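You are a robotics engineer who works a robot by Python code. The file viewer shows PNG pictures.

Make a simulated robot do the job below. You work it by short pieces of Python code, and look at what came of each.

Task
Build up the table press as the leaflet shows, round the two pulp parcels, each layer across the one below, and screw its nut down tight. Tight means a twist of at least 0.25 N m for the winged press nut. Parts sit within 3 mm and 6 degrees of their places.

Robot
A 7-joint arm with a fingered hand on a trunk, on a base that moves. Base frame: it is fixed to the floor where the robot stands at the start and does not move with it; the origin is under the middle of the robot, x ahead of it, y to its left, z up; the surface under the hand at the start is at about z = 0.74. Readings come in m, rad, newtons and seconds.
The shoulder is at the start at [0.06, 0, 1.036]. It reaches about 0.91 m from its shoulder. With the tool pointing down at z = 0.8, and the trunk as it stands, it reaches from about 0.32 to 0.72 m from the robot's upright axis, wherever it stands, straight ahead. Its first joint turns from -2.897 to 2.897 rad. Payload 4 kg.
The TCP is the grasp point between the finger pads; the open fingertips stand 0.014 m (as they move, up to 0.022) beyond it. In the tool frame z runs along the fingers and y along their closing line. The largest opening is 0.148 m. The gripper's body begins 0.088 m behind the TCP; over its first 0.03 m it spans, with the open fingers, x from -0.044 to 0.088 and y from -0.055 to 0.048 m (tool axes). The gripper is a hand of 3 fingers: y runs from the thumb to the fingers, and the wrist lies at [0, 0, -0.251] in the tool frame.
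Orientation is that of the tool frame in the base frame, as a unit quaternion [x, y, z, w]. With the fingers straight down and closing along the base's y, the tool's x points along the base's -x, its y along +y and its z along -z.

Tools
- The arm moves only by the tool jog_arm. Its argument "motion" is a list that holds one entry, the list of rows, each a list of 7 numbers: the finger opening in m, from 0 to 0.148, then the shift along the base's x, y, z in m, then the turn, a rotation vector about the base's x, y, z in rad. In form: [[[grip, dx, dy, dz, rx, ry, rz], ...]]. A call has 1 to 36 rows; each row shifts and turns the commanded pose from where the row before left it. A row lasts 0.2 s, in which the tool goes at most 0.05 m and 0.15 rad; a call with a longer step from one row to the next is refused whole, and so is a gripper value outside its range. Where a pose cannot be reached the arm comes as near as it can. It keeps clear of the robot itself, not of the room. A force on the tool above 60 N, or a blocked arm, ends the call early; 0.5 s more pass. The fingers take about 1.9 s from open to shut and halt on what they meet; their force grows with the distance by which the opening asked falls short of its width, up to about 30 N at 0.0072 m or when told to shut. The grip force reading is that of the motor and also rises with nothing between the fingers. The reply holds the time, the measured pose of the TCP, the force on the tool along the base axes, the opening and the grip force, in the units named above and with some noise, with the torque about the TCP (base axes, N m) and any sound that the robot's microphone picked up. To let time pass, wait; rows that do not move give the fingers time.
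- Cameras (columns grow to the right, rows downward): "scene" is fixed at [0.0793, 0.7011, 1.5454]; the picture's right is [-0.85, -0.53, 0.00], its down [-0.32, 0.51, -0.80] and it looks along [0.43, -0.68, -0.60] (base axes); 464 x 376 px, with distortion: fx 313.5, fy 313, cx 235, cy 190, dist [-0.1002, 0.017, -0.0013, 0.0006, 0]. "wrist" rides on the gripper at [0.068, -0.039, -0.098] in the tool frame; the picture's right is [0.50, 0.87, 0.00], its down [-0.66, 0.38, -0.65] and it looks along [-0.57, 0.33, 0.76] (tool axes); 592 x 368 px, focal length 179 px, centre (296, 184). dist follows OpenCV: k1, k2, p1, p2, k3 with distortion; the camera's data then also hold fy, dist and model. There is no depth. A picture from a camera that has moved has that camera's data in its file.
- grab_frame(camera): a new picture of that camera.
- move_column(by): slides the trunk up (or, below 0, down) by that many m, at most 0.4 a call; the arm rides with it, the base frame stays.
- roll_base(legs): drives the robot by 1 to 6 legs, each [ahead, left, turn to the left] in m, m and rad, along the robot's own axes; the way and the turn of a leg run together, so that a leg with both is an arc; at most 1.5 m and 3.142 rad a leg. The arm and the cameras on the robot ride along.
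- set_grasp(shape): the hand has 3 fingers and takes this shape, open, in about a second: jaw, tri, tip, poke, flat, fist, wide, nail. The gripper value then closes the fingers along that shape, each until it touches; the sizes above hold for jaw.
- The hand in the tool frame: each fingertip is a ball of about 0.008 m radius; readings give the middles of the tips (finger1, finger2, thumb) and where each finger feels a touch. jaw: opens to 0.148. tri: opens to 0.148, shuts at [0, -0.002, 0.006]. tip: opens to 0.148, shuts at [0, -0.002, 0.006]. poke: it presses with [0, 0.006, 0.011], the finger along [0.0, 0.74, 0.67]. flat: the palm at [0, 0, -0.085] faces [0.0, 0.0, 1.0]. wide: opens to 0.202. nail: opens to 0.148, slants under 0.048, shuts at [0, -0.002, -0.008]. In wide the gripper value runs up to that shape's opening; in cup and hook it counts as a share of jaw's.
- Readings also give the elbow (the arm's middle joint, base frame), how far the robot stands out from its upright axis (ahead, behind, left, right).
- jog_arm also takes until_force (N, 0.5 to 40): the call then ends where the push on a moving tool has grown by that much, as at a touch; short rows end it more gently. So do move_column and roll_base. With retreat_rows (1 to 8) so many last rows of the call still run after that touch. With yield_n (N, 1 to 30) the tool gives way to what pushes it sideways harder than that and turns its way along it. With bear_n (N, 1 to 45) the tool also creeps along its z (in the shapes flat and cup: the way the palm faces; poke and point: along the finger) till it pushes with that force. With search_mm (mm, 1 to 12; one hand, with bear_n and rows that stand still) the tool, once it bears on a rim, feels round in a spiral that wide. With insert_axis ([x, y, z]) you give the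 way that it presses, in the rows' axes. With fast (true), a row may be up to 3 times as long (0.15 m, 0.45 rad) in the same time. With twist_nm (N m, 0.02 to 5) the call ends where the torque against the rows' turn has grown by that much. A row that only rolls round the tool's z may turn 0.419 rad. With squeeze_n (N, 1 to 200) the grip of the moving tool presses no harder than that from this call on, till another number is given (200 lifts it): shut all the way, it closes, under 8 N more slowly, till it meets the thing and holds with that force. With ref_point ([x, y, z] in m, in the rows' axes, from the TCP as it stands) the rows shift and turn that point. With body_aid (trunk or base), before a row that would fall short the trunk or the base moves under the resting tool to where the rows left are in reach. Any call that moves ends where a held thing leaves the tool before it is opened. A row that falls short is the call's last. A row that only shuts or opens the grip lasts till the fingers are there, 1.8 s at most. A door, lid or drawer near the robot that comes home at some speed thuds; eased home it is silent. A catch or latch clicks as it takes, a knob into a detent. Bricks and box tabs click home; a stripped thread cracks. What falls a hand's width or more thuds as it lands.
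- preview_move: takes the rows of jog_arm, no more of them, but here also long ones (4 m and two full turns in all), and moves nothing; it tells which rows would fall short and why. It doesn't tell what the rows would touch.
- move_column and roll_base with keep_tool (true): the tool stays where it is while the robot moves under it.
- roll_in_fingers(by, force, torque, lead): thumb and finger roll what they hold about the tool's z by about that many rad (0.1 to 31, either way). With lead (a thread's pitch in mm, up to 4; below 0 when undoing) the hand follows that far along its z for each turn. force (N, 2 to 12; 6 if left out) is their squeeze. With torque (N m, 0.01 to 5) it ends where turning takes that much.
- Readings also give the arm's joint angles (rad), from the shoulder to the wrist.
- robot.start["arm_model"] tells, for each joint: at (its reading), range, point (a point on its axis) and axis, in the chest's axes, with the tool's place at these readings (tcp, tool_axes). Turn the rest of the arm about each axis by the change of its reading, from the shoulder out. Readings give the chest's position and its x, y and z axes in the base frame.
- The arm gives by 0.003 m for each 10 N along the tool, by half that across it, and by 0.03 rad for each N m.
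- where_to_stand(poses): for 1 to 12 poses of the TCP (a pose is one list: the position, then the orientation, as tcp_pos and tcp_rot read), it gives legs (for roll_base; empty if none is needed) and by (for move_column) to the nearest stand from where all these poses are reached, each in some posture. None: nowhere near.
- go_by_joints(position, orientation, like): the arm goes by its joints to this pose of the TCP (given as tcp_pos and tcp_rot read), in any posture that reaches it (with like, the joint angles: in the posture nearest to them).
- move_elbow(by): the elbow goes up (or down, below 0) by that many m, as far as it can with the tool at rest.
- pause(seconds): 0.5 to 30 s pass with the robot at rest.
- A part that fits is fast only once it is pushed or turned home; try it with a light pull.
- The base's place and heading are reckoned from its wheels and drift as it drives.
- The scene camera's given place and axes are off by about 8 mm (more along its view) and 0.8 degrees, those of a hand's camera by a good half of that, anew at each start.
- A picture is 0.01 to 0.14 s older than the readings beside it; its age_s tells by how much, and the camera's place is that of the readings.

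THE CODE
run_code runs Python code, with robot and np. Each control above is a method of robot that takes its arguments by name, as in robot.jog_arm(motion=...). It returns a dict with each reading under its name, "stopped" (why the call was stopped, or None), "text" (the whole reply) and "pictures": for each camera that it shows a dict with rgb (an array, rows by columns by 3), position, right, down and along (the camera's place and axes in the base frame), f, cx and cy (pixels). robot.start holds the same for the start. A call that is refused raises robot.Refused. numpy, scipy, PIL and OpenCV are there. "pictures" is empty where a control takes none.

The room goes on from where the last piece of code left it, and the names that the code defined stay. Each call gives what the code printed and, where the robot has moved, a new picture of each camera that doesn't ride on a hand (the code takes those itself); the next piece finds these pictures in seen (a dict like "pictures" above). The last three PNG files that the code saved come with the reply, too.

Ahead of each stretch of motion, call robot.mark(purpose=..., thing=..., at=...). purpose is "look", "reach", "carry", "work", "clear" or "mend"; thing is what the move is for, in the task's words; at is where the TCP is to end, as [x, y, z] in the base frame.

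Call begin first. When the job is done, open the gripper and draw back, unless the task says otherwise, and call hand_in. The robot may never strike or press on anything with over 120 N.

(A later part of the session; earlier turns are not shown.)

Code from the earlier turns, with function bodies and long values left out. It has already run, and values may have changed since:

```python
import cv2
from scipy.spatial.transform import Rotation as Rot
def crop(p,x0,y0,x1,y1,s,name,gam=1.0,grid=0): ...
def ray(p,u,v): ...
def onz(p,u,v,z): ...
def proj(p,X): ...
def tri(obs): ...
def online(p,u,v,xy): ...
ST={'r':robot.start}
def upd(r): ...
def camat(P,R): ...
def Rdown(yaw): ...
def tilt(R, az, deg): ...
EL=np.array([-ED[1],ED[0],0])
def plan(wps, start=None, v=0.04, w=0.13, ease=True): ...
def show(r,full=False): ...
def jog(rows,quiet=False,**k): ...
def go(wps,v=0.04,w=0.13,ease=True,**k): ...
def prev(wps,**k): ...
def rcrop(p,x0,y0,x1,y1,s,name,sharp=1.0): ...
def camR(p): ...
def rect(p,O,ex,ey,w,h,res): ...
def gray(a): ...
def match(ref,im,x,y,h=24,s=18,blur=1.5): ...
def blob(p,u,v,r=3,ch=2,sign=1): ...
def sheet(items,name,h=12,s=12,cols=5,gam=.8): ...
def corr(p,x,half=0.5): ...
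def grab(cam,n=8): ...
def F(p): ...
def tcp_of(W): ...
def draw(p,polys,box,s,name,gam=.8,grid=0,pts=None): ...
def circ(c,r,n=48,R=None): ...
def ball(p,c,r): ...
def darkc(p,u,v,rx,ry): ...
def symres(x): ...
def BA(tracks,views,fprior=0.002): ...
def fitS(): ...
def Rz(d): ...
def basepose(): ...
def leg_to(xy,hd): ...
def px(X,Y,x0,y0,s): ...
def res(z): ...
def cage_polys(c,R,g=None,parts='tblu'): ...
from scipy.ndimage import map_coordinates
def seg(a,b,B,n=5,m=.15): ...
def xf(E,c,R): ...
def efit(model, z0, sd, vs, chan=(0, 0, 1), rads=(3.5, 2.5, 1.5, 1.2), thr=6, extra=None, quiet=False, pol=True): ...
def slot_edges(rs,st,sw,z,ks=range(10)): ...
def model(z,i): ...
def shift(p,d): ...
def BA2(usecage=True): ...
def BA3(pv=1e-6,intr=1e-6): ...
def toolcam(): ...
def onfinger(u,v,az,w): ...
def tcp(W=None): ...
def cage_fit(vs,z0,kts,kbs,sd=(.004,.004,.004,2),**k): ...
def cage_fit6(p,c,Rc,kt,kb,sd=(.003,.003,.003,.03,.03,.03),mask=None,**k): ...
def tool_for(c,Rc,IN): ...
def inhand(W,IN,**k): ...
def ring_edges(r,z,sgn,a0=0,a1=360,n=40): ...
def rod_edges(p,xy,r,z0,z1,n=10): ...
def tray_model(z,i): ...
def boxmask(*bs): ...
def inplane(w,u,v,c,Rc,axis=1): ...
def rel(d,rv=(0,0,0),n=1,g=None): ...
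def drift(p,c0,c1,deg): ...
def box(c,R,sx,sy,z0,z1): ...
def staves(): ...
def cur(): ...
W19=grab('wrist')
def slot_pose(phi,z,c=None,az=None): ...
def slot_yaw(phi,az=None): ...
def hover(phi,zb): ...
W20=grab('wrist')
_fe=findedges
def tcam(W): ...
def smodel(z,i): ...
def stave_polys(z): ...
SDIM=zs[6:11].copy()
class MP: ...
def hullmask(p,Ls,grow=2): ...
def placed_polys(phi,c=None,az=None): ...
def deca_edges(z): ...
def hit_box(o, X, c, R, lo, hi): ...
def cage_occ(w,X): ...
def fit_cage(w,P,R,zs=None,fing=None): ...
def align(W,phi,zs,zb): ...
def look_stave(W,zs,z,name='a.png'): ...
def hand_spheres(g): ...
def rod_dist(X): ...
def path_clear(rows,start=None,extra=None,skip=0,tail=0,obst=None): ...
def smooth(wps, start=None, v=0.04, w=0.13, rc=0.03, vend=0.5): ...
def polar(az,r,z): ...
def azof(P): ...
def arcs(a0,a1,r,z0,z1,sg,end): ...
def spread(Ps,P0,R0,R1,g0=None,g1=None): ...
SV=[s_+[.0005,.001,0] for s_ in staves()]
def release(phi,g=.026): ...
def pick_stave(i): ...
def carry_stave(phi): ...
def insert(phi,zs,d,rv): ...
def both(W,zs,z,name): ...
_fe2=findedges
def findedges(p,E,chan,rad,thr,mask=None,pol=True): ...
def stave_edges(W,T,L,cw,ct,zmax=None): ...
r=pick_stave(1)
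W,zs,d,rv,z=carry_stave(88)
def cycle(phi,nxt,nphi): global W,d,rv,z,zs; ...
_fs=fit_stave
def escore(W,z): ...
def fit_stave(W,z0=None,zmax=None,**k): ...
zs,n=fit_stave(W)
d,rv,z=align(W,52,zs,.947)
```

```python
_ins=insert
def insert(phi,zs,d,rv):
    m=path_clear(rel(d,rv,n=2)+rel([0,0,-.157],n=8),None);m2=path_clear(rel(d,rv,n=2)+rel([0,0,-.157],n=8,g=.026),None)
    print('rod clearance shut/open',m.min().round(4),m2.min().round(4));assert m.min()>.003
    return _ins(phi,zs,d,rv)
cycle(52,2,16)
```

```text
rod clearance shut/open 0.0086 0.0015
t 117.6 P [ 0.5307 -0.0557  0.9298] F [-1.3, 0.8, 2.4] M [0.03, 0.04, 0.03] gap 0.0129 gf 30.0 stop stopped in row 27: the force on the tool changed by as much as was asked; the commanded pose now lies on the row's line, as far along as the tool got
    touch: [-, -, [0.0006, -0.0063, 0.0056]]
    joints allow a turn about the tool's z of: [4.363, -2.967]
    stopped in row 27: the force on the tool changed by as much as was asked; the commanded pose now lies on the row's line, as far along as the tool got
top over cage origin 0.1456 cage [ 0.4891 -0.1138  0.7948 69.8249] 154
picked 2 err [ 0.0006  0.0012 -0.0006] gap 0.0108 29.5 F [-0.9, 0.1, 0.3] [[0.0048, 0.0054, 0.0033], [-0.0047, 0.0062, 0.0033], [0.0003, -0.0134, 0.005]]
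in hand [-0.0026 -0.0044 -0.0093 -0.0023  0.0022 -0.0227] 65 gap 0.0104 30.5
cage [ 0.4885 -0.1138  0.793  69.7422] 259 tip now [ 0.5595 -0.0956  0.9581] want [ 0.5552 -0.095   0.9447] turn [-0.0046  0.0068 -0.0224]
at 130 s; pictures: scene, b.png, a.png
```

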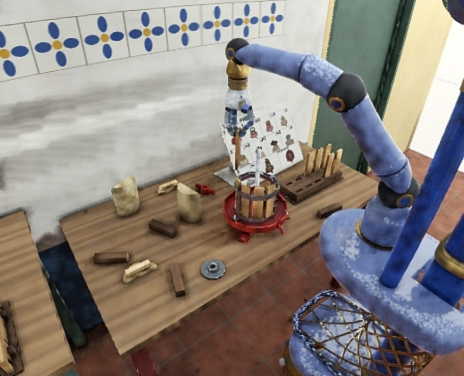

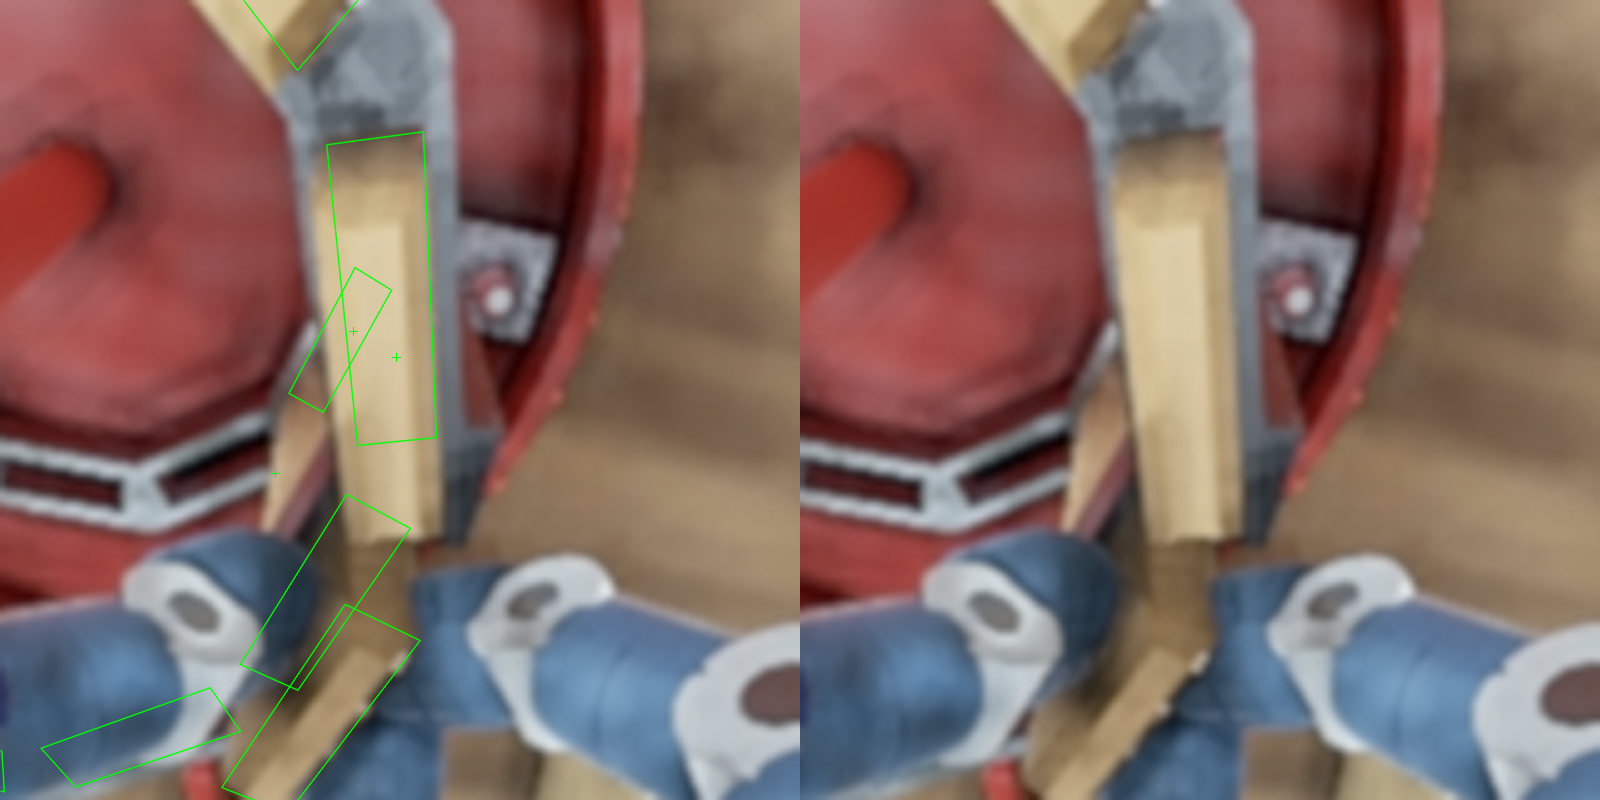

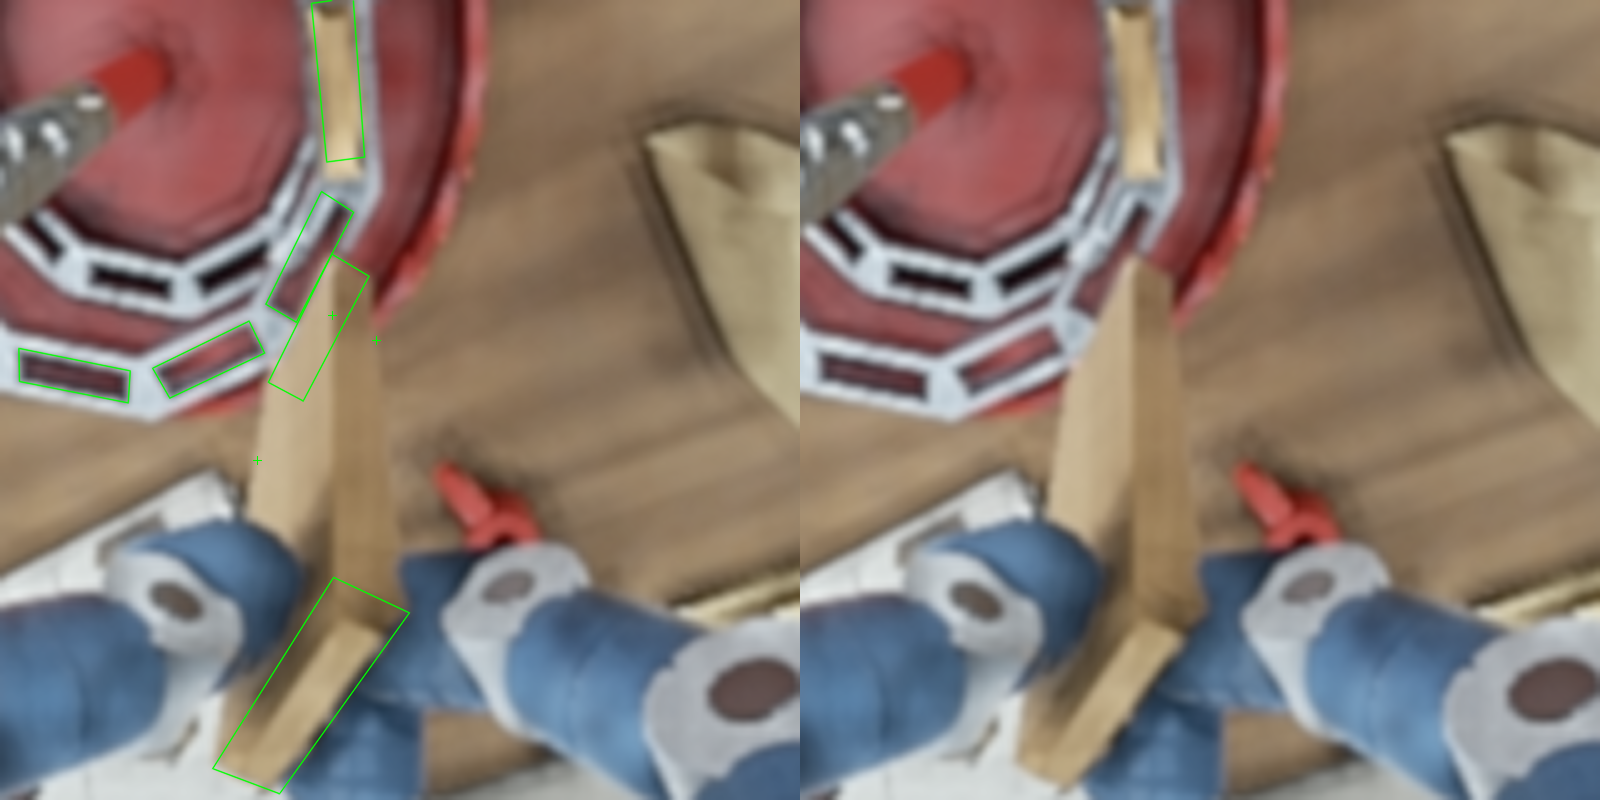

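```python
SV=[s_-EL*.002 for s_ in SV]
_rel=release
def release(phi,g=None): return _rel(phi,.022 if phi in(16,340,304,268) else .026)
cycle(16,7,340)
```

```text
rod clearance shut/open 0.0105 0.0033
t 137.1 P [ 0.5578 -0.0943  0.9301] F [-0.5, 0.4, 1.5] M [-0.01, -0.05, 0.03] gap 0.0108 gf 29.5 stop stopped in row 27: the force on the tool changed by as much as was asked; the commanded pose now lies on the row's line, as far along as the tool got
    touch: [[0.0042, 0.001, 0.0061], [-0.0045, 0.0023, 0.0068], [0.0006, -0.0096, 0.0048]]
    joints allow a turn about the tool's z of: [3.84, -3.491]
    stopped in row 27: the force on the tool changed by as much as was asked; the commanded pose now lies on the row's line, as far along as the tool got
top over cage origin 0.1454 cage [ 0.4881 -0.114   0.7959 69.8491] 152
picked 7 err [ 0.0027 -0.0006 -0.0027] gap 0.0132 29.6 F [-0.4, 0.4, -0.8] [[0.006, 0.0071, 0.0026], [-0.0052, 0.0068, 0.0027], [-0.0007, -0.0123, 0.005]]
in hand [-0.0023 -0.0037 -0.0121 -0.0019 -0.0232 -0.0166] 68 gap 0.0123 29.8
cage [ 0.4862 -0.1157  0.7935 69.8902] 200 tip now [ 0.5506 -0.1437  0.962 ] want [ 0.5513 -0.1395  0.9452] turn [ 0.0285 -0.0062 -0.0144]
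at 149 s; pictures: scene, b.png, a.png
```

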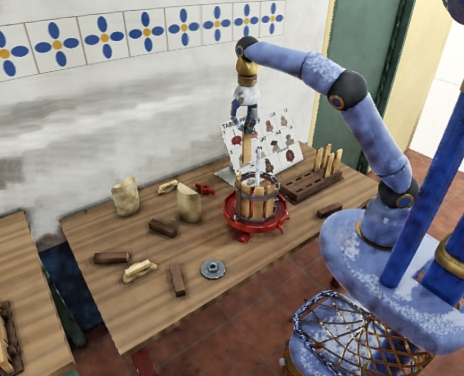

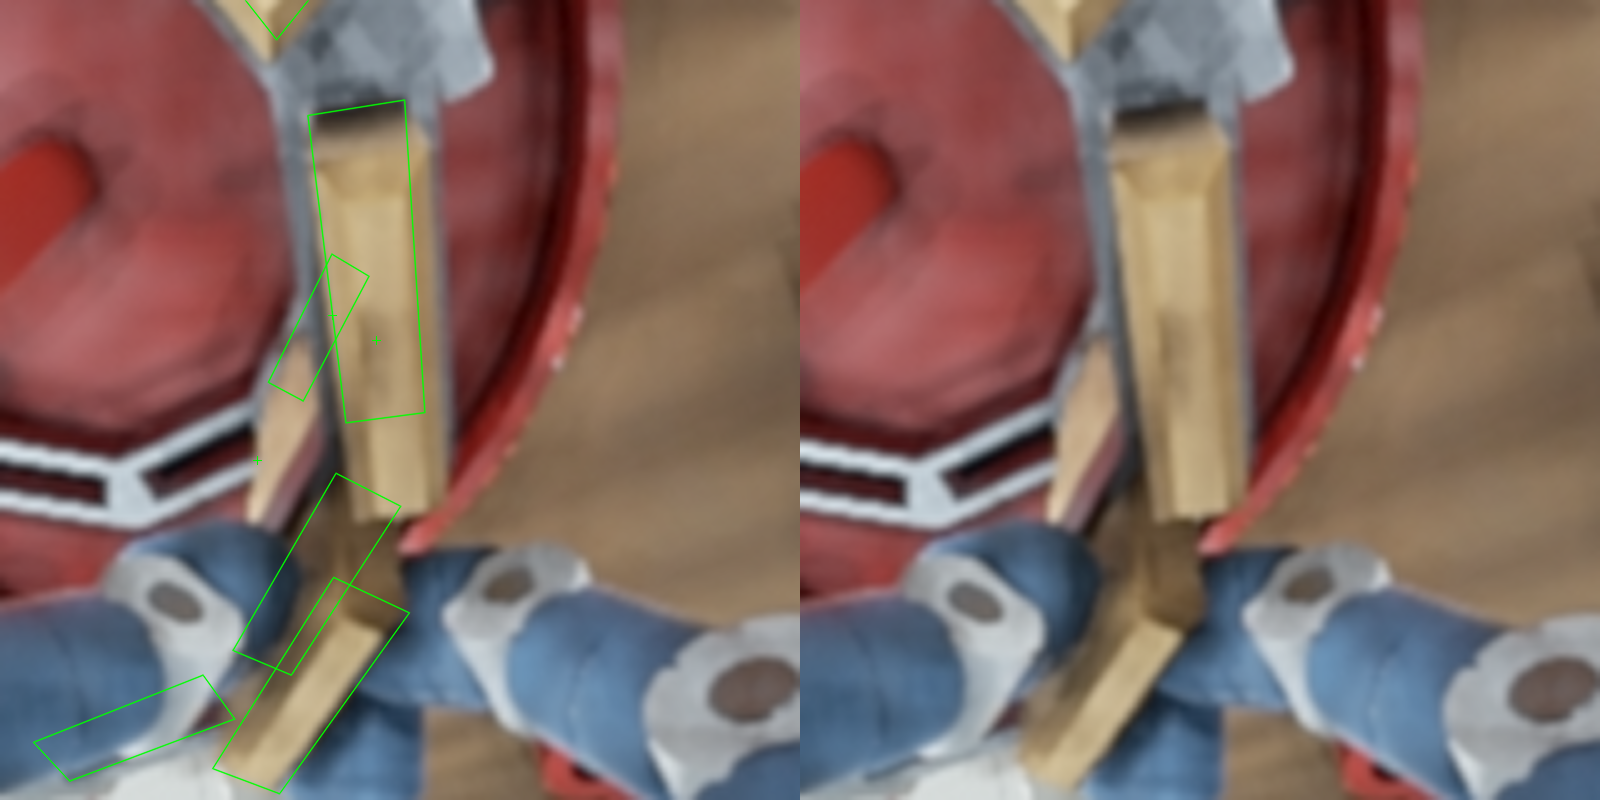

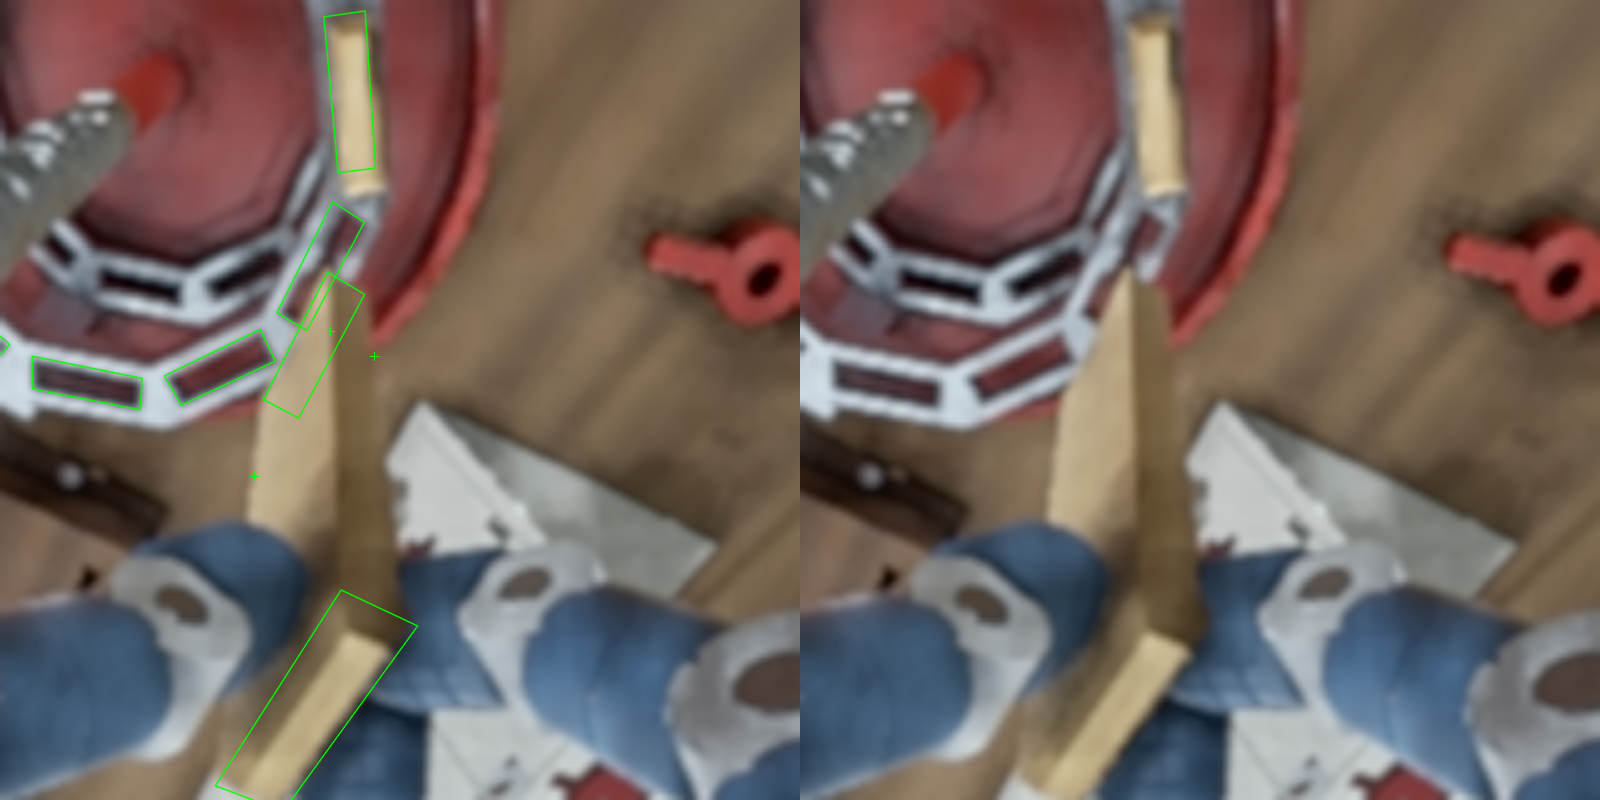

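```python
cycle(340,3,304)
```

```text
rod clearance shut/open 0.0081 0.0008
t 155.7 P [ 0.5572 -0.1375  0.9285] F [0.3, -0.5, 1.2] M [-0.01, -0.07, -0.02] gap 0.0132 gf 29.8 stop stopped in row 27: the force on the tool changed by as much as was asked; the commanded pose now lies on the row's line, as far along as the tool got
    touch: [[0.0045, 0.0024, 0.0047], [-0.0028, 0.0021, 0.0056], [0.0001, -0.0089, 0.0053]]
    joints allow a turn about the tool's z of: [3.316, -4.014]
    stopped in row 27: the force on the tool changed by as much as was asked; the commanded pose now lies on the row's line, as far along as the tool got
top over cage origin 0.1464 cage [ 0.4878 -0.116   0.7953 69.7972] 89
picked 3 err [ 0.0009 -0.0008 -0.0004] gap 0.0137 29.6 F [-0.4, -0.5, 0.7] [[0.0047, 0.0058, 0.0025], [-0.0051, 0.0056, 0.0028], [-0.0004, -0.0135, 0.0056]]
in hand [ 0.0007 -0.0036 -0.0114 -0.0146 -0.0208 -0.0104] 63 gap 0.0136 29.9
cage [ 0.4863 -0.1147  0.7925 70.0573] 178 tip now [ 0.5262 -0.1743  0.9591] want [ 0.5251 -0.1721  0.9442] turn [ 0.0293 -0.0136 -0.0129]
at 167 s; pictures: scene, b.png, a.png
```

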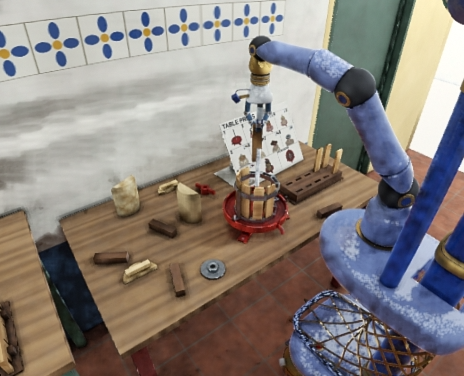

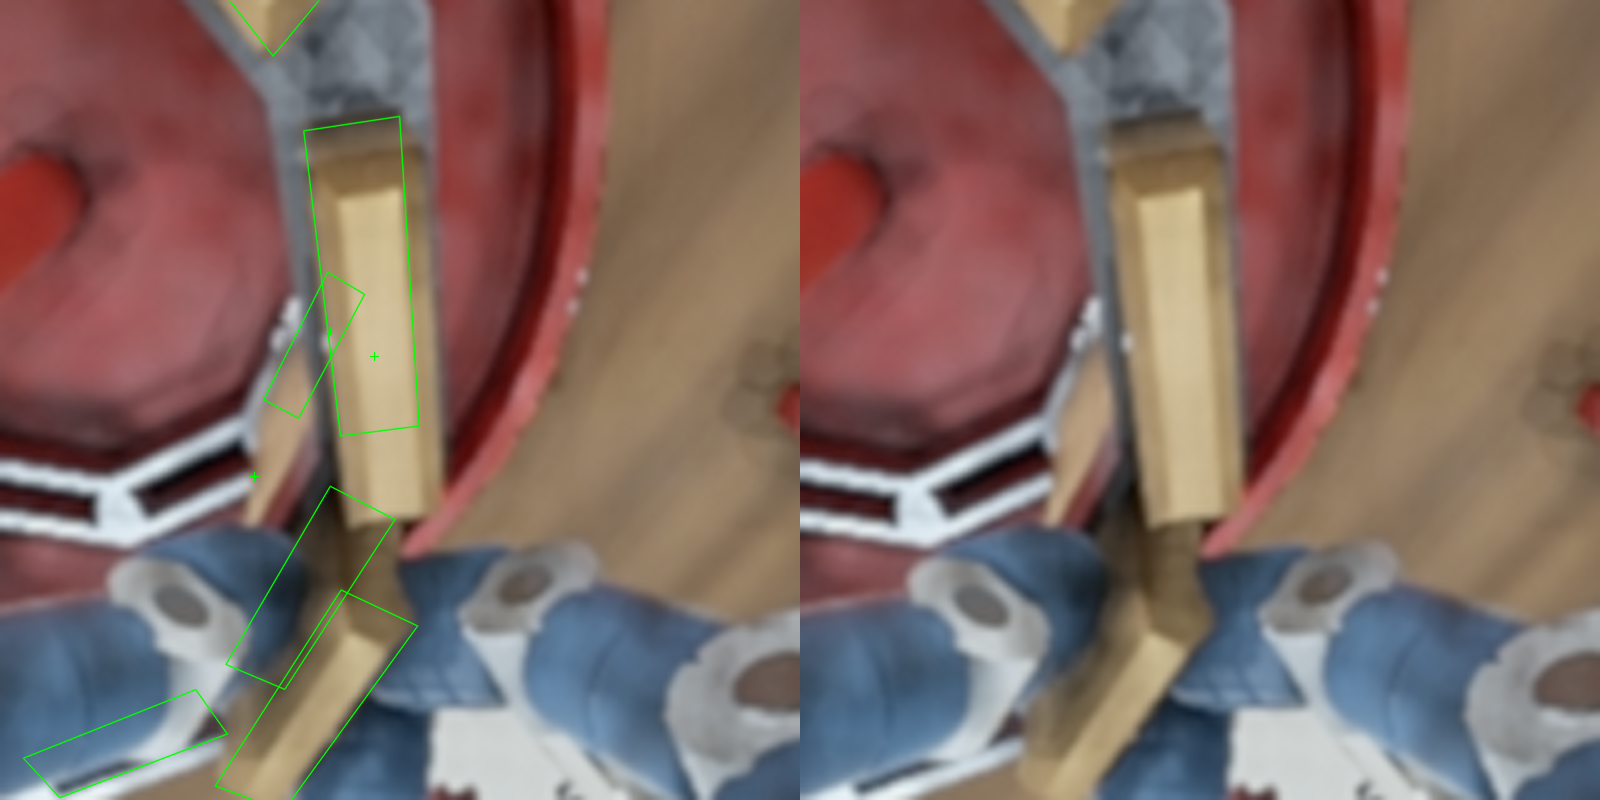

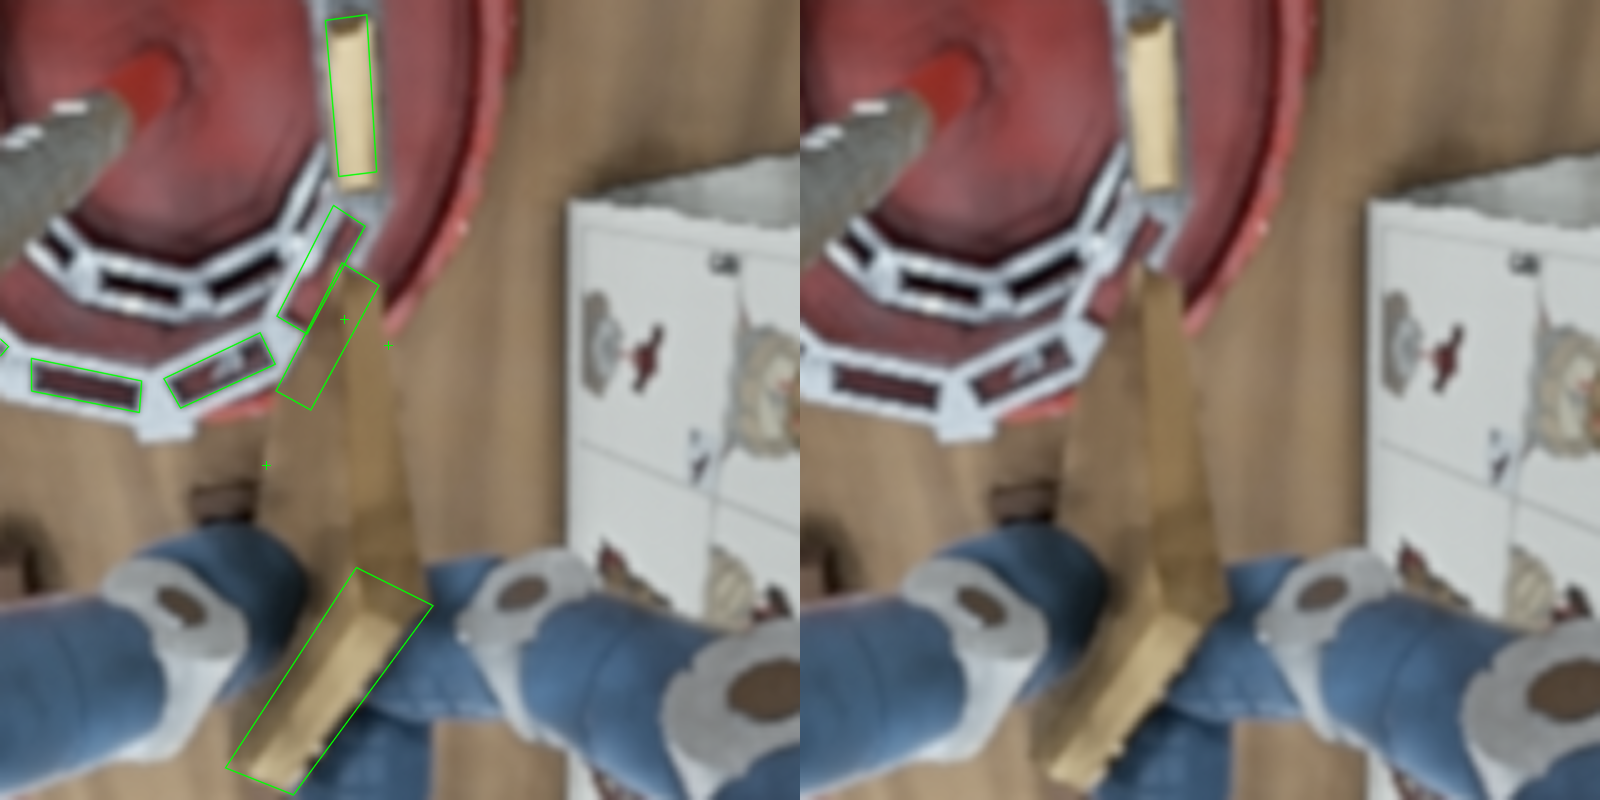

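```python
CC=np.array([.4878,-.1142,.7948]);cycle(304,8,268)
```

```text
rod clearance shut/open 0.01 0.0027
t 174.3 P [ 0.5265 -0.1771  0.9293] F [-0.5, 0.5, 0.0] M [-0.02, 0.02, -0.01] gap 0.0137 gf 29.6 stop stopped in row 27: the force on the tool changed by as much as was asked; the commanded pose now lies on the row's line, as far along as the tool got
    touch: [-, -, [-0.0004, -0.0089, 0.0043]]
    joints allow a turn about the tool's z of: [2.967, -4.712]
    stopped in row 27: the force on the tool changed by as much as was asked; the commanded pose now lies on the row's line, as far along as the tool got
top over cage origin 0.147 cage [ 0.4874 -0.1161  0.7943 69.5304] 77
picked 8 err [ 0.0007  0.0016 -0.0013] gap 0.0106 20.9 F [-0.6, 0.1, -0.2] [[0.0047, 0.0086, 0.0031], [-0.0069, 0.0073, 0.0029], [-0.0004, -0.0121, 0.0055]]
in hand [-0.0053 -0.0027 -0.0111 -0.0432 -0.01    0.0256] 63 gap 0.0095 21.2
cage [ 0.4886 -0.1154  0.7935 69.3722] 168 tip now [ 0.4783 -0.1944  0.9619] want [ 0.4854 -0.1847  0.9457] turn [ 0.0448 -0.013   0.0076]
at 185 s; pictures: scene, b.png, a.png
```

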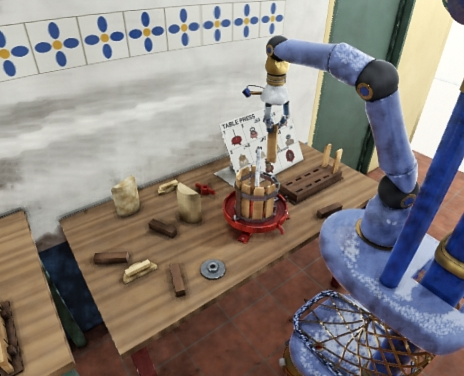

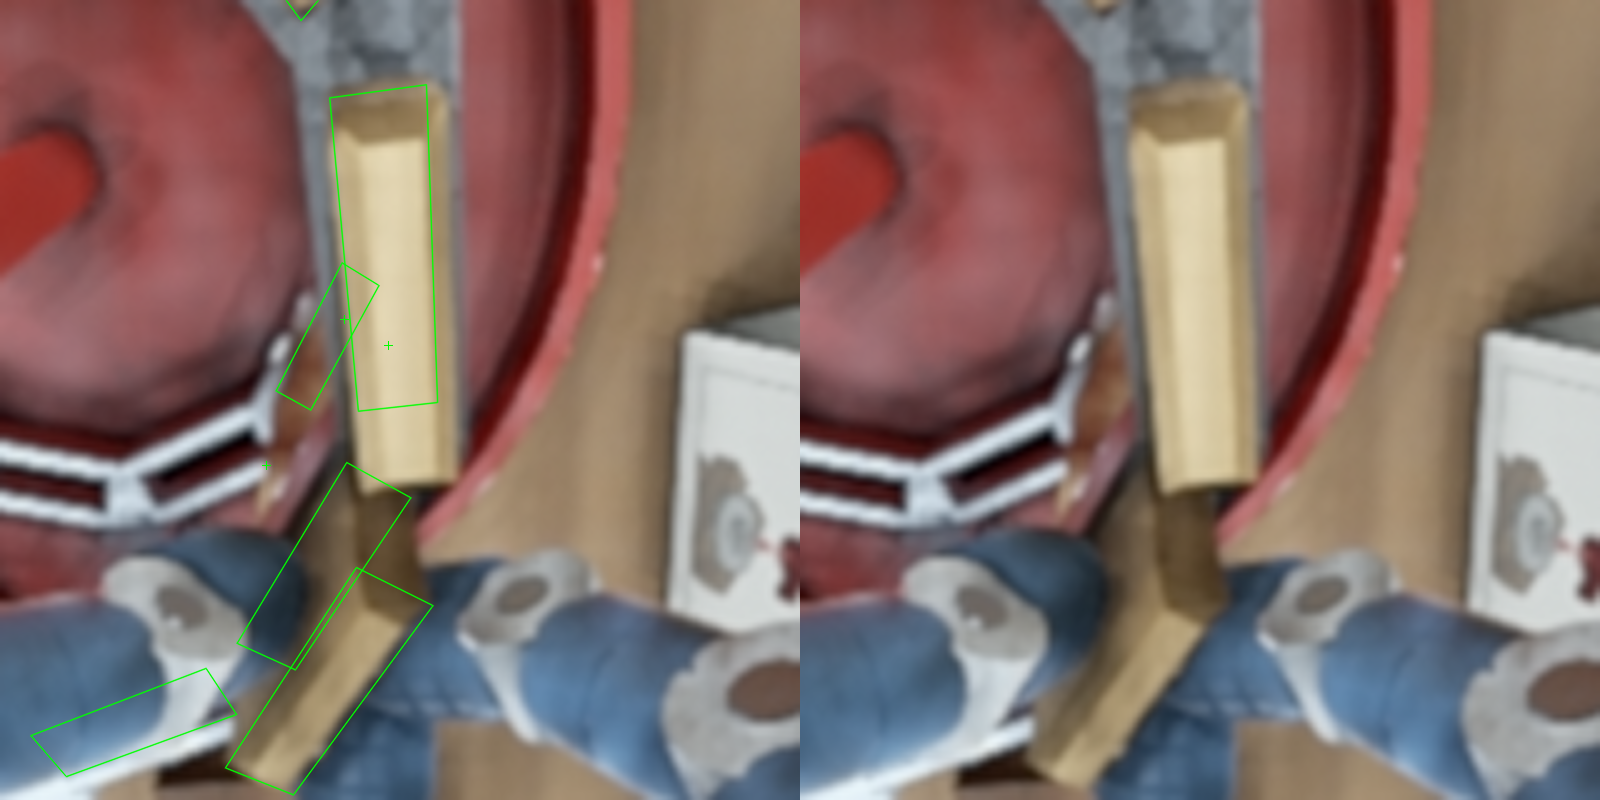

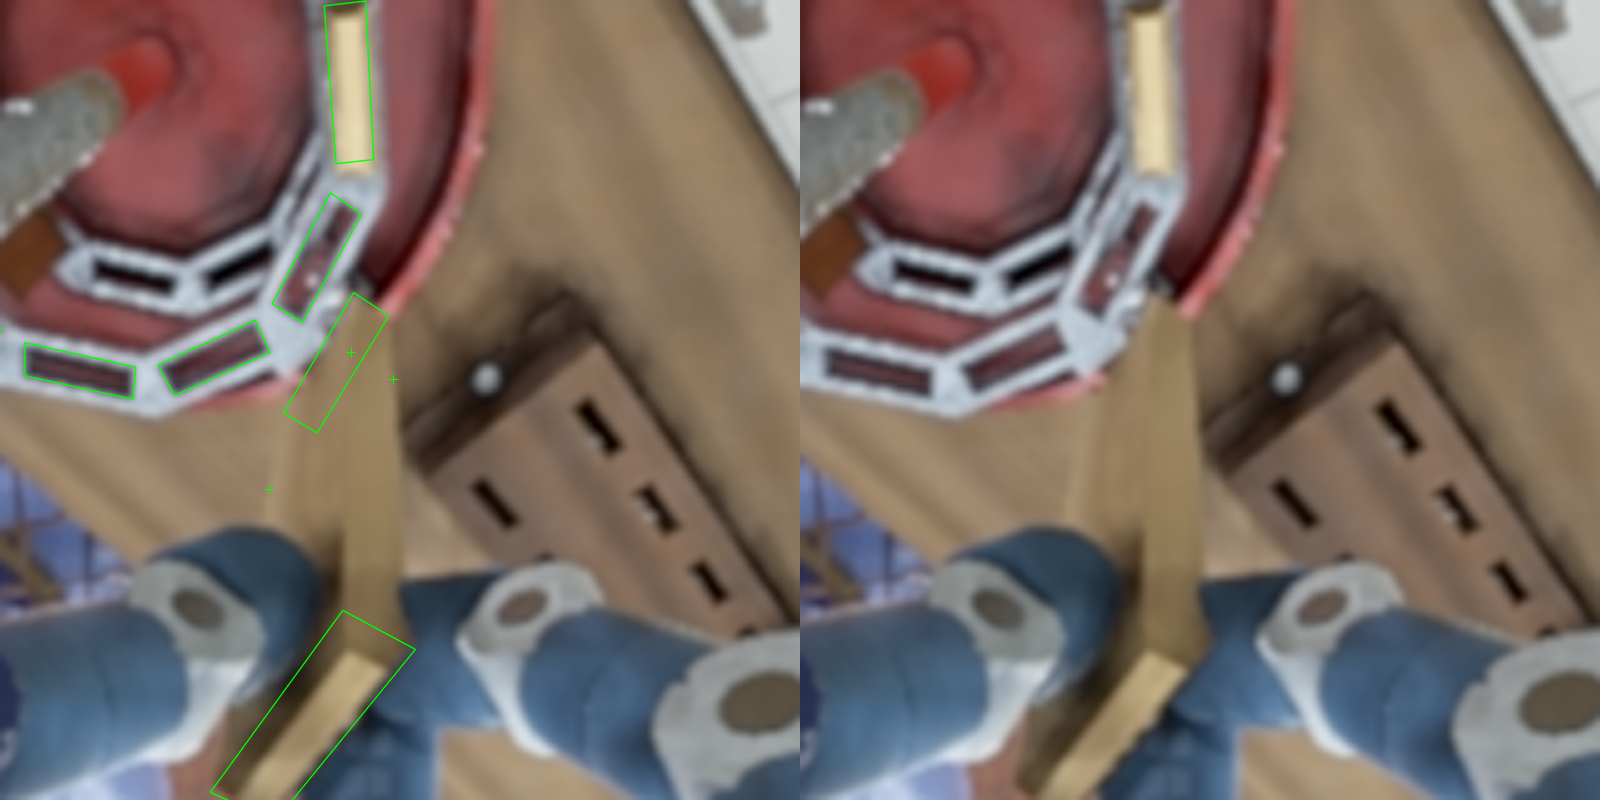

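```python
print(d);SV[9]=SV[9]-EL*.003;SV[4]=SV[4]-EL*.001;cycle(268,4,232)
```

```text
[ 0.0053  0.0036 -0.016 ]
rod clearance shut/open 0.0107 0.0034
t 192.5 P [ 0.4895 -0.1871  0.9291] F [-0.7, -0.7, 1.2] M [0.0, -0.02, -0.02] gap 0.0092 gf 25.5 stop stopped in row 27: the force on the tool changed by as much as was asked; the commanded pose now lies on the row's line, as far along as the tool got
    touch: [-, -, [0.0003, -0.0074, 0.0064]]
    joints allow a turn about the tool's z of: [2.443, -4.538]
    stopped in row 27: the force on the tool changed by as much as was asked; the commanded pose now lies on the row's line, as far along as the tool got
top over cage origin 0.1463 cage [ 0.4864 -0.1152  0.7943 69.4746] 47
picked 4 err [-0.0004  0.0015 -0.0009] gap 0.0118 29.6 F [0.1, 0.5, 0.2] [[0.0023, 0.0058, 0.0052], [-0.0077, 0.0057, 0.0035], [-0.0003, -0.0158, 0.006]]
in hand [-0.0039 -0.0044 -0.0107 -0.0103  0.0196  0.0692] 70 gap 0.0117 30.1
cage [ 0.4893 -0.116   0.794  69.2714] 84 tip now [ 0.4465 -0.1679  0.9588] want [ 0.4459 -0.17    0.9462] turn [-0.0207 -0.008   0.0595]
at 204 s; pictures: scene, b.png, a.png
```

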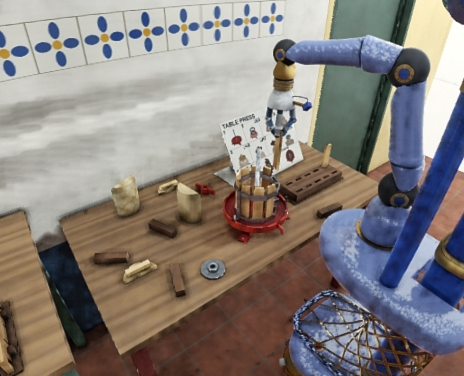

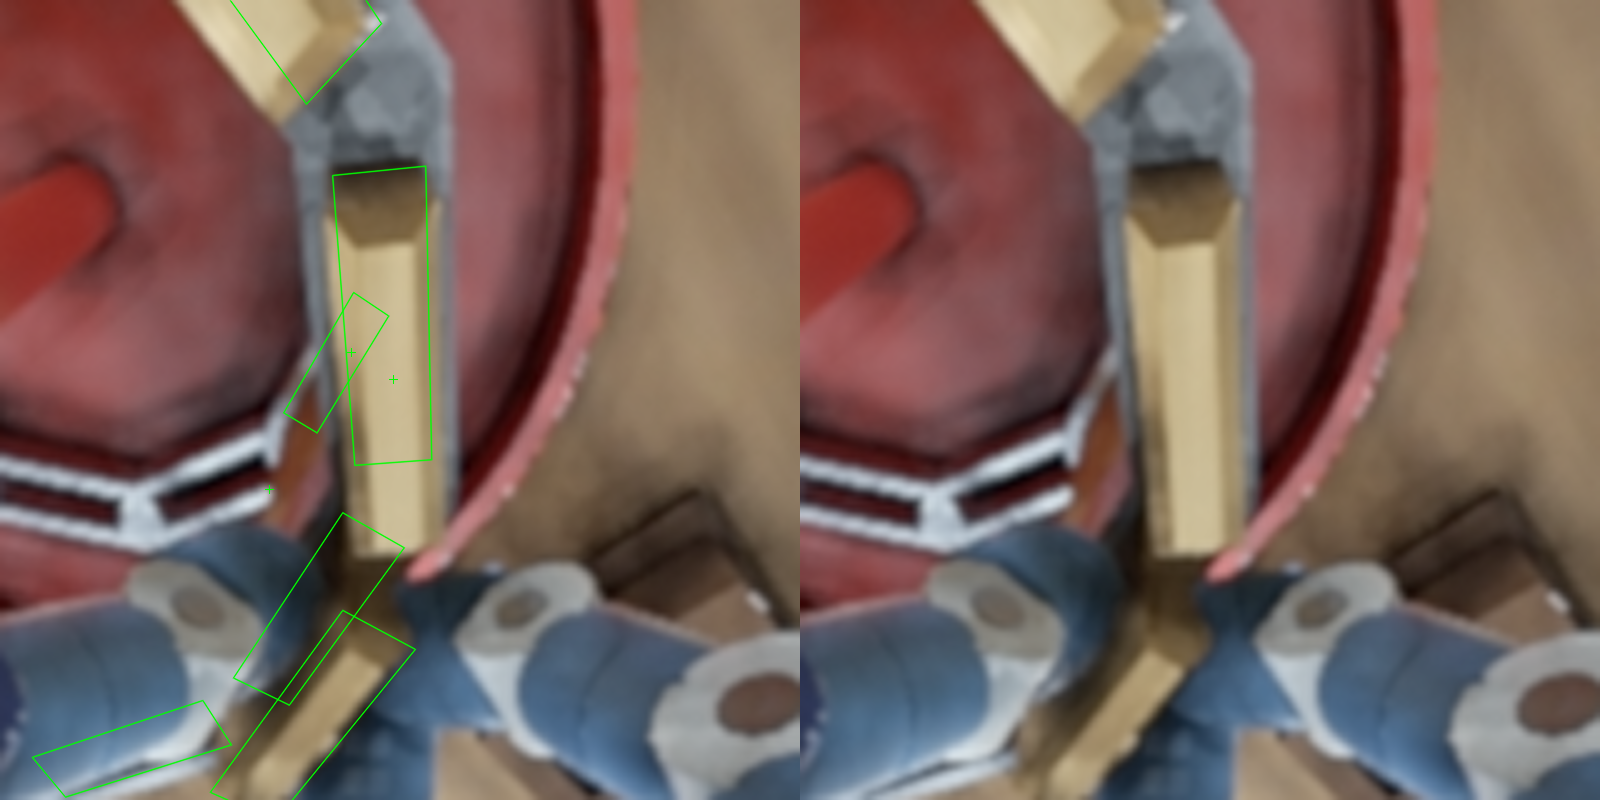

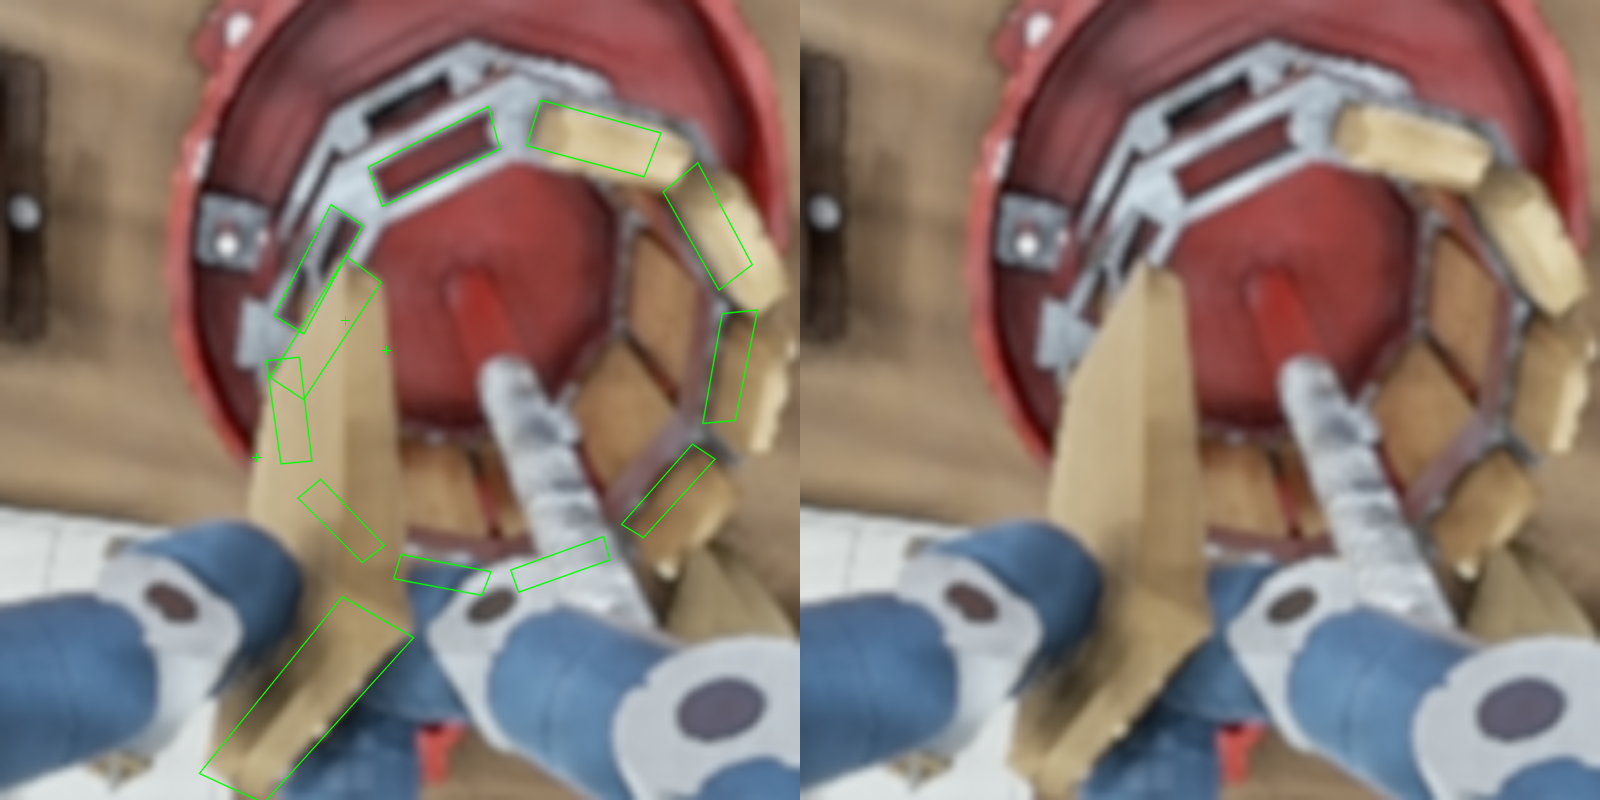

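```python
CAZ=69.4;CC=np.array([.4879,-.1152,.7945]);cycle(232,9,196)
```

```text
rod clearance shut/open 0.0087 0.0087
t 211.1 P [ 0.4461 -0.165   0.9291] F [0.1, 0.3, 0.2] M [0.01, -0.02, 0.0] gap 0.0121 gf 30.5 stop stopped in row 27: the force on the tool changed by as much as was asked; the commanded pose now lies on the row's line, as far along as the tool got
    touch: [-, -, [-0.0004, -0.0106, 0.0055]]
    joints allow a turn about the tool's z of: [4.887, -2.094]
    stopped in row 27: the force on the tool changed by as much as was asked; the commanded pose now lies on the row's line, as far along as the tool got
top over cage origin 0.143 cage [ 0.4878 -0.1157  0.7965 69.6136] 75
Traceback (most recent call last):
  File "code57", line 1, in <module>
    CAZ=69.4;CC=np.array([.4879,-.1152,.7945]);cycle(232,9,196)
                                               ~~~~~^^^^^^^^^^^
  File "code50", line 5, in cycle
    assert .143<top<.149,'not home'
           ^^^^^^^^^^^^^
AssertionError: not home
at 211 s; pictures: scene, b.png
```

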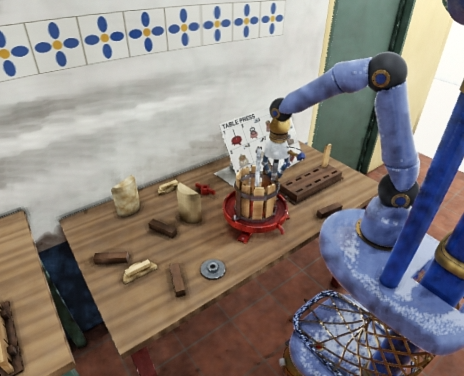

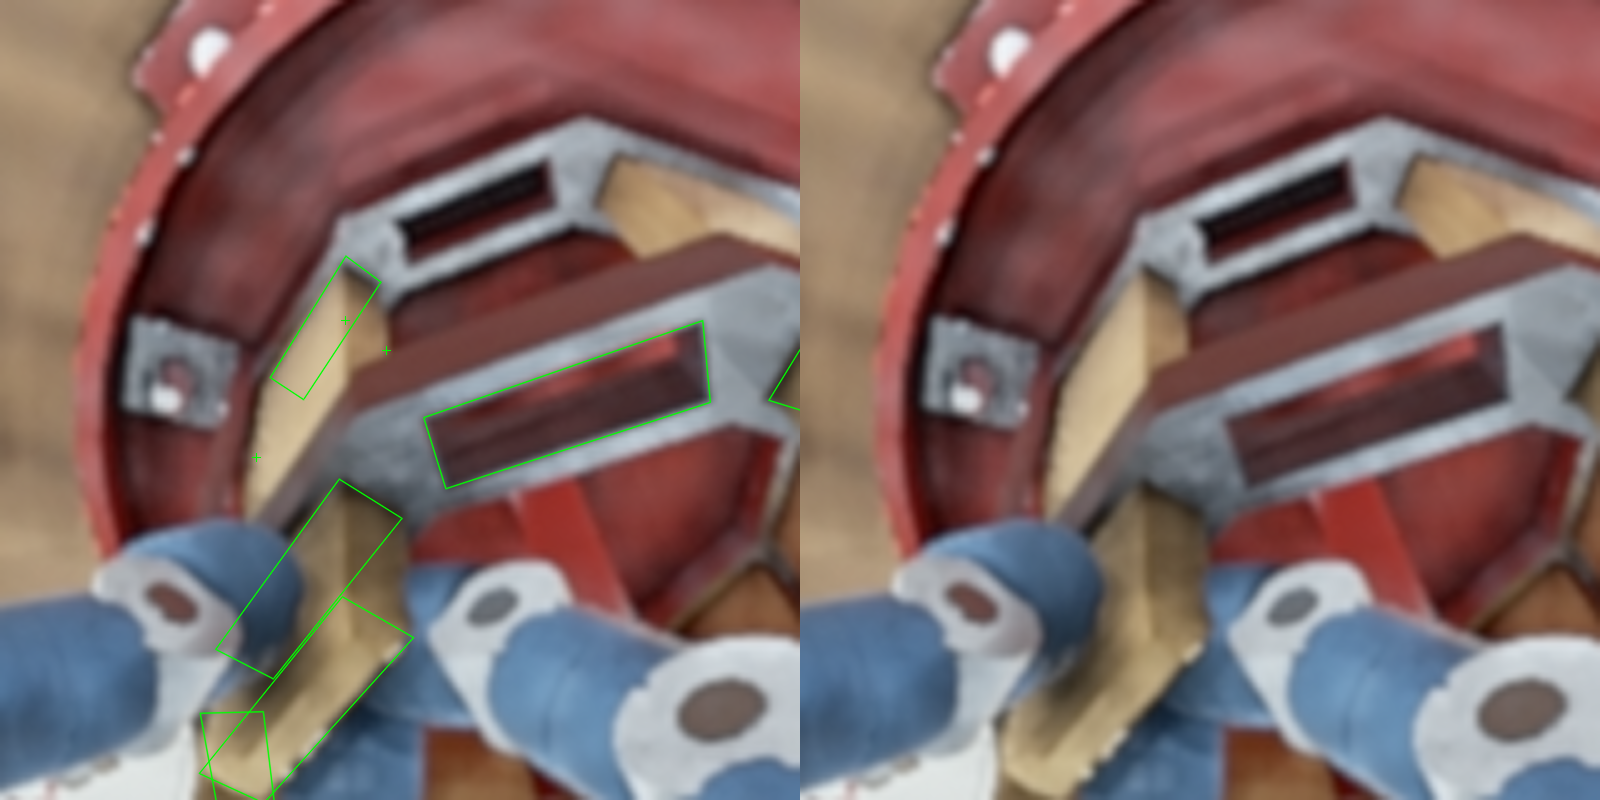

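```python
release(232);r=pick_stave(9)
assert r['grasp_force']>20 and r['finger_gap']>.006
W,zs,d,rv,z=carry_stave(196);both(W,zs,z,'a.png');print(d)
```

```text
picked 9 err [-0.0002 -0.0019 -0.0018] gap 0.0135 30.1 F [0.5, -0.7, -0.5] [[0.0047, 0.0066, 0.0025], [-0.0051, 0.0059, 0.0024], [0.0005, -0.0139, 0.0047]]
in hand [-0.0009 -0.0033 -0.011  -0.0168 -0.0135 -0.0079] 72 gap 0.0131 30.1
cage [ 0.4882 -0.1179  0.7938 69.3819] 51 tip now [ 0.4259 -0.1344  0.9597] want [ 0.4214 -0.1363  0.9463] turn [ 0.012   0.0146 -0.0128]
[-0.0024 -0.0036 -0.0134]
at 223 s; pictures: scene, a.png
```

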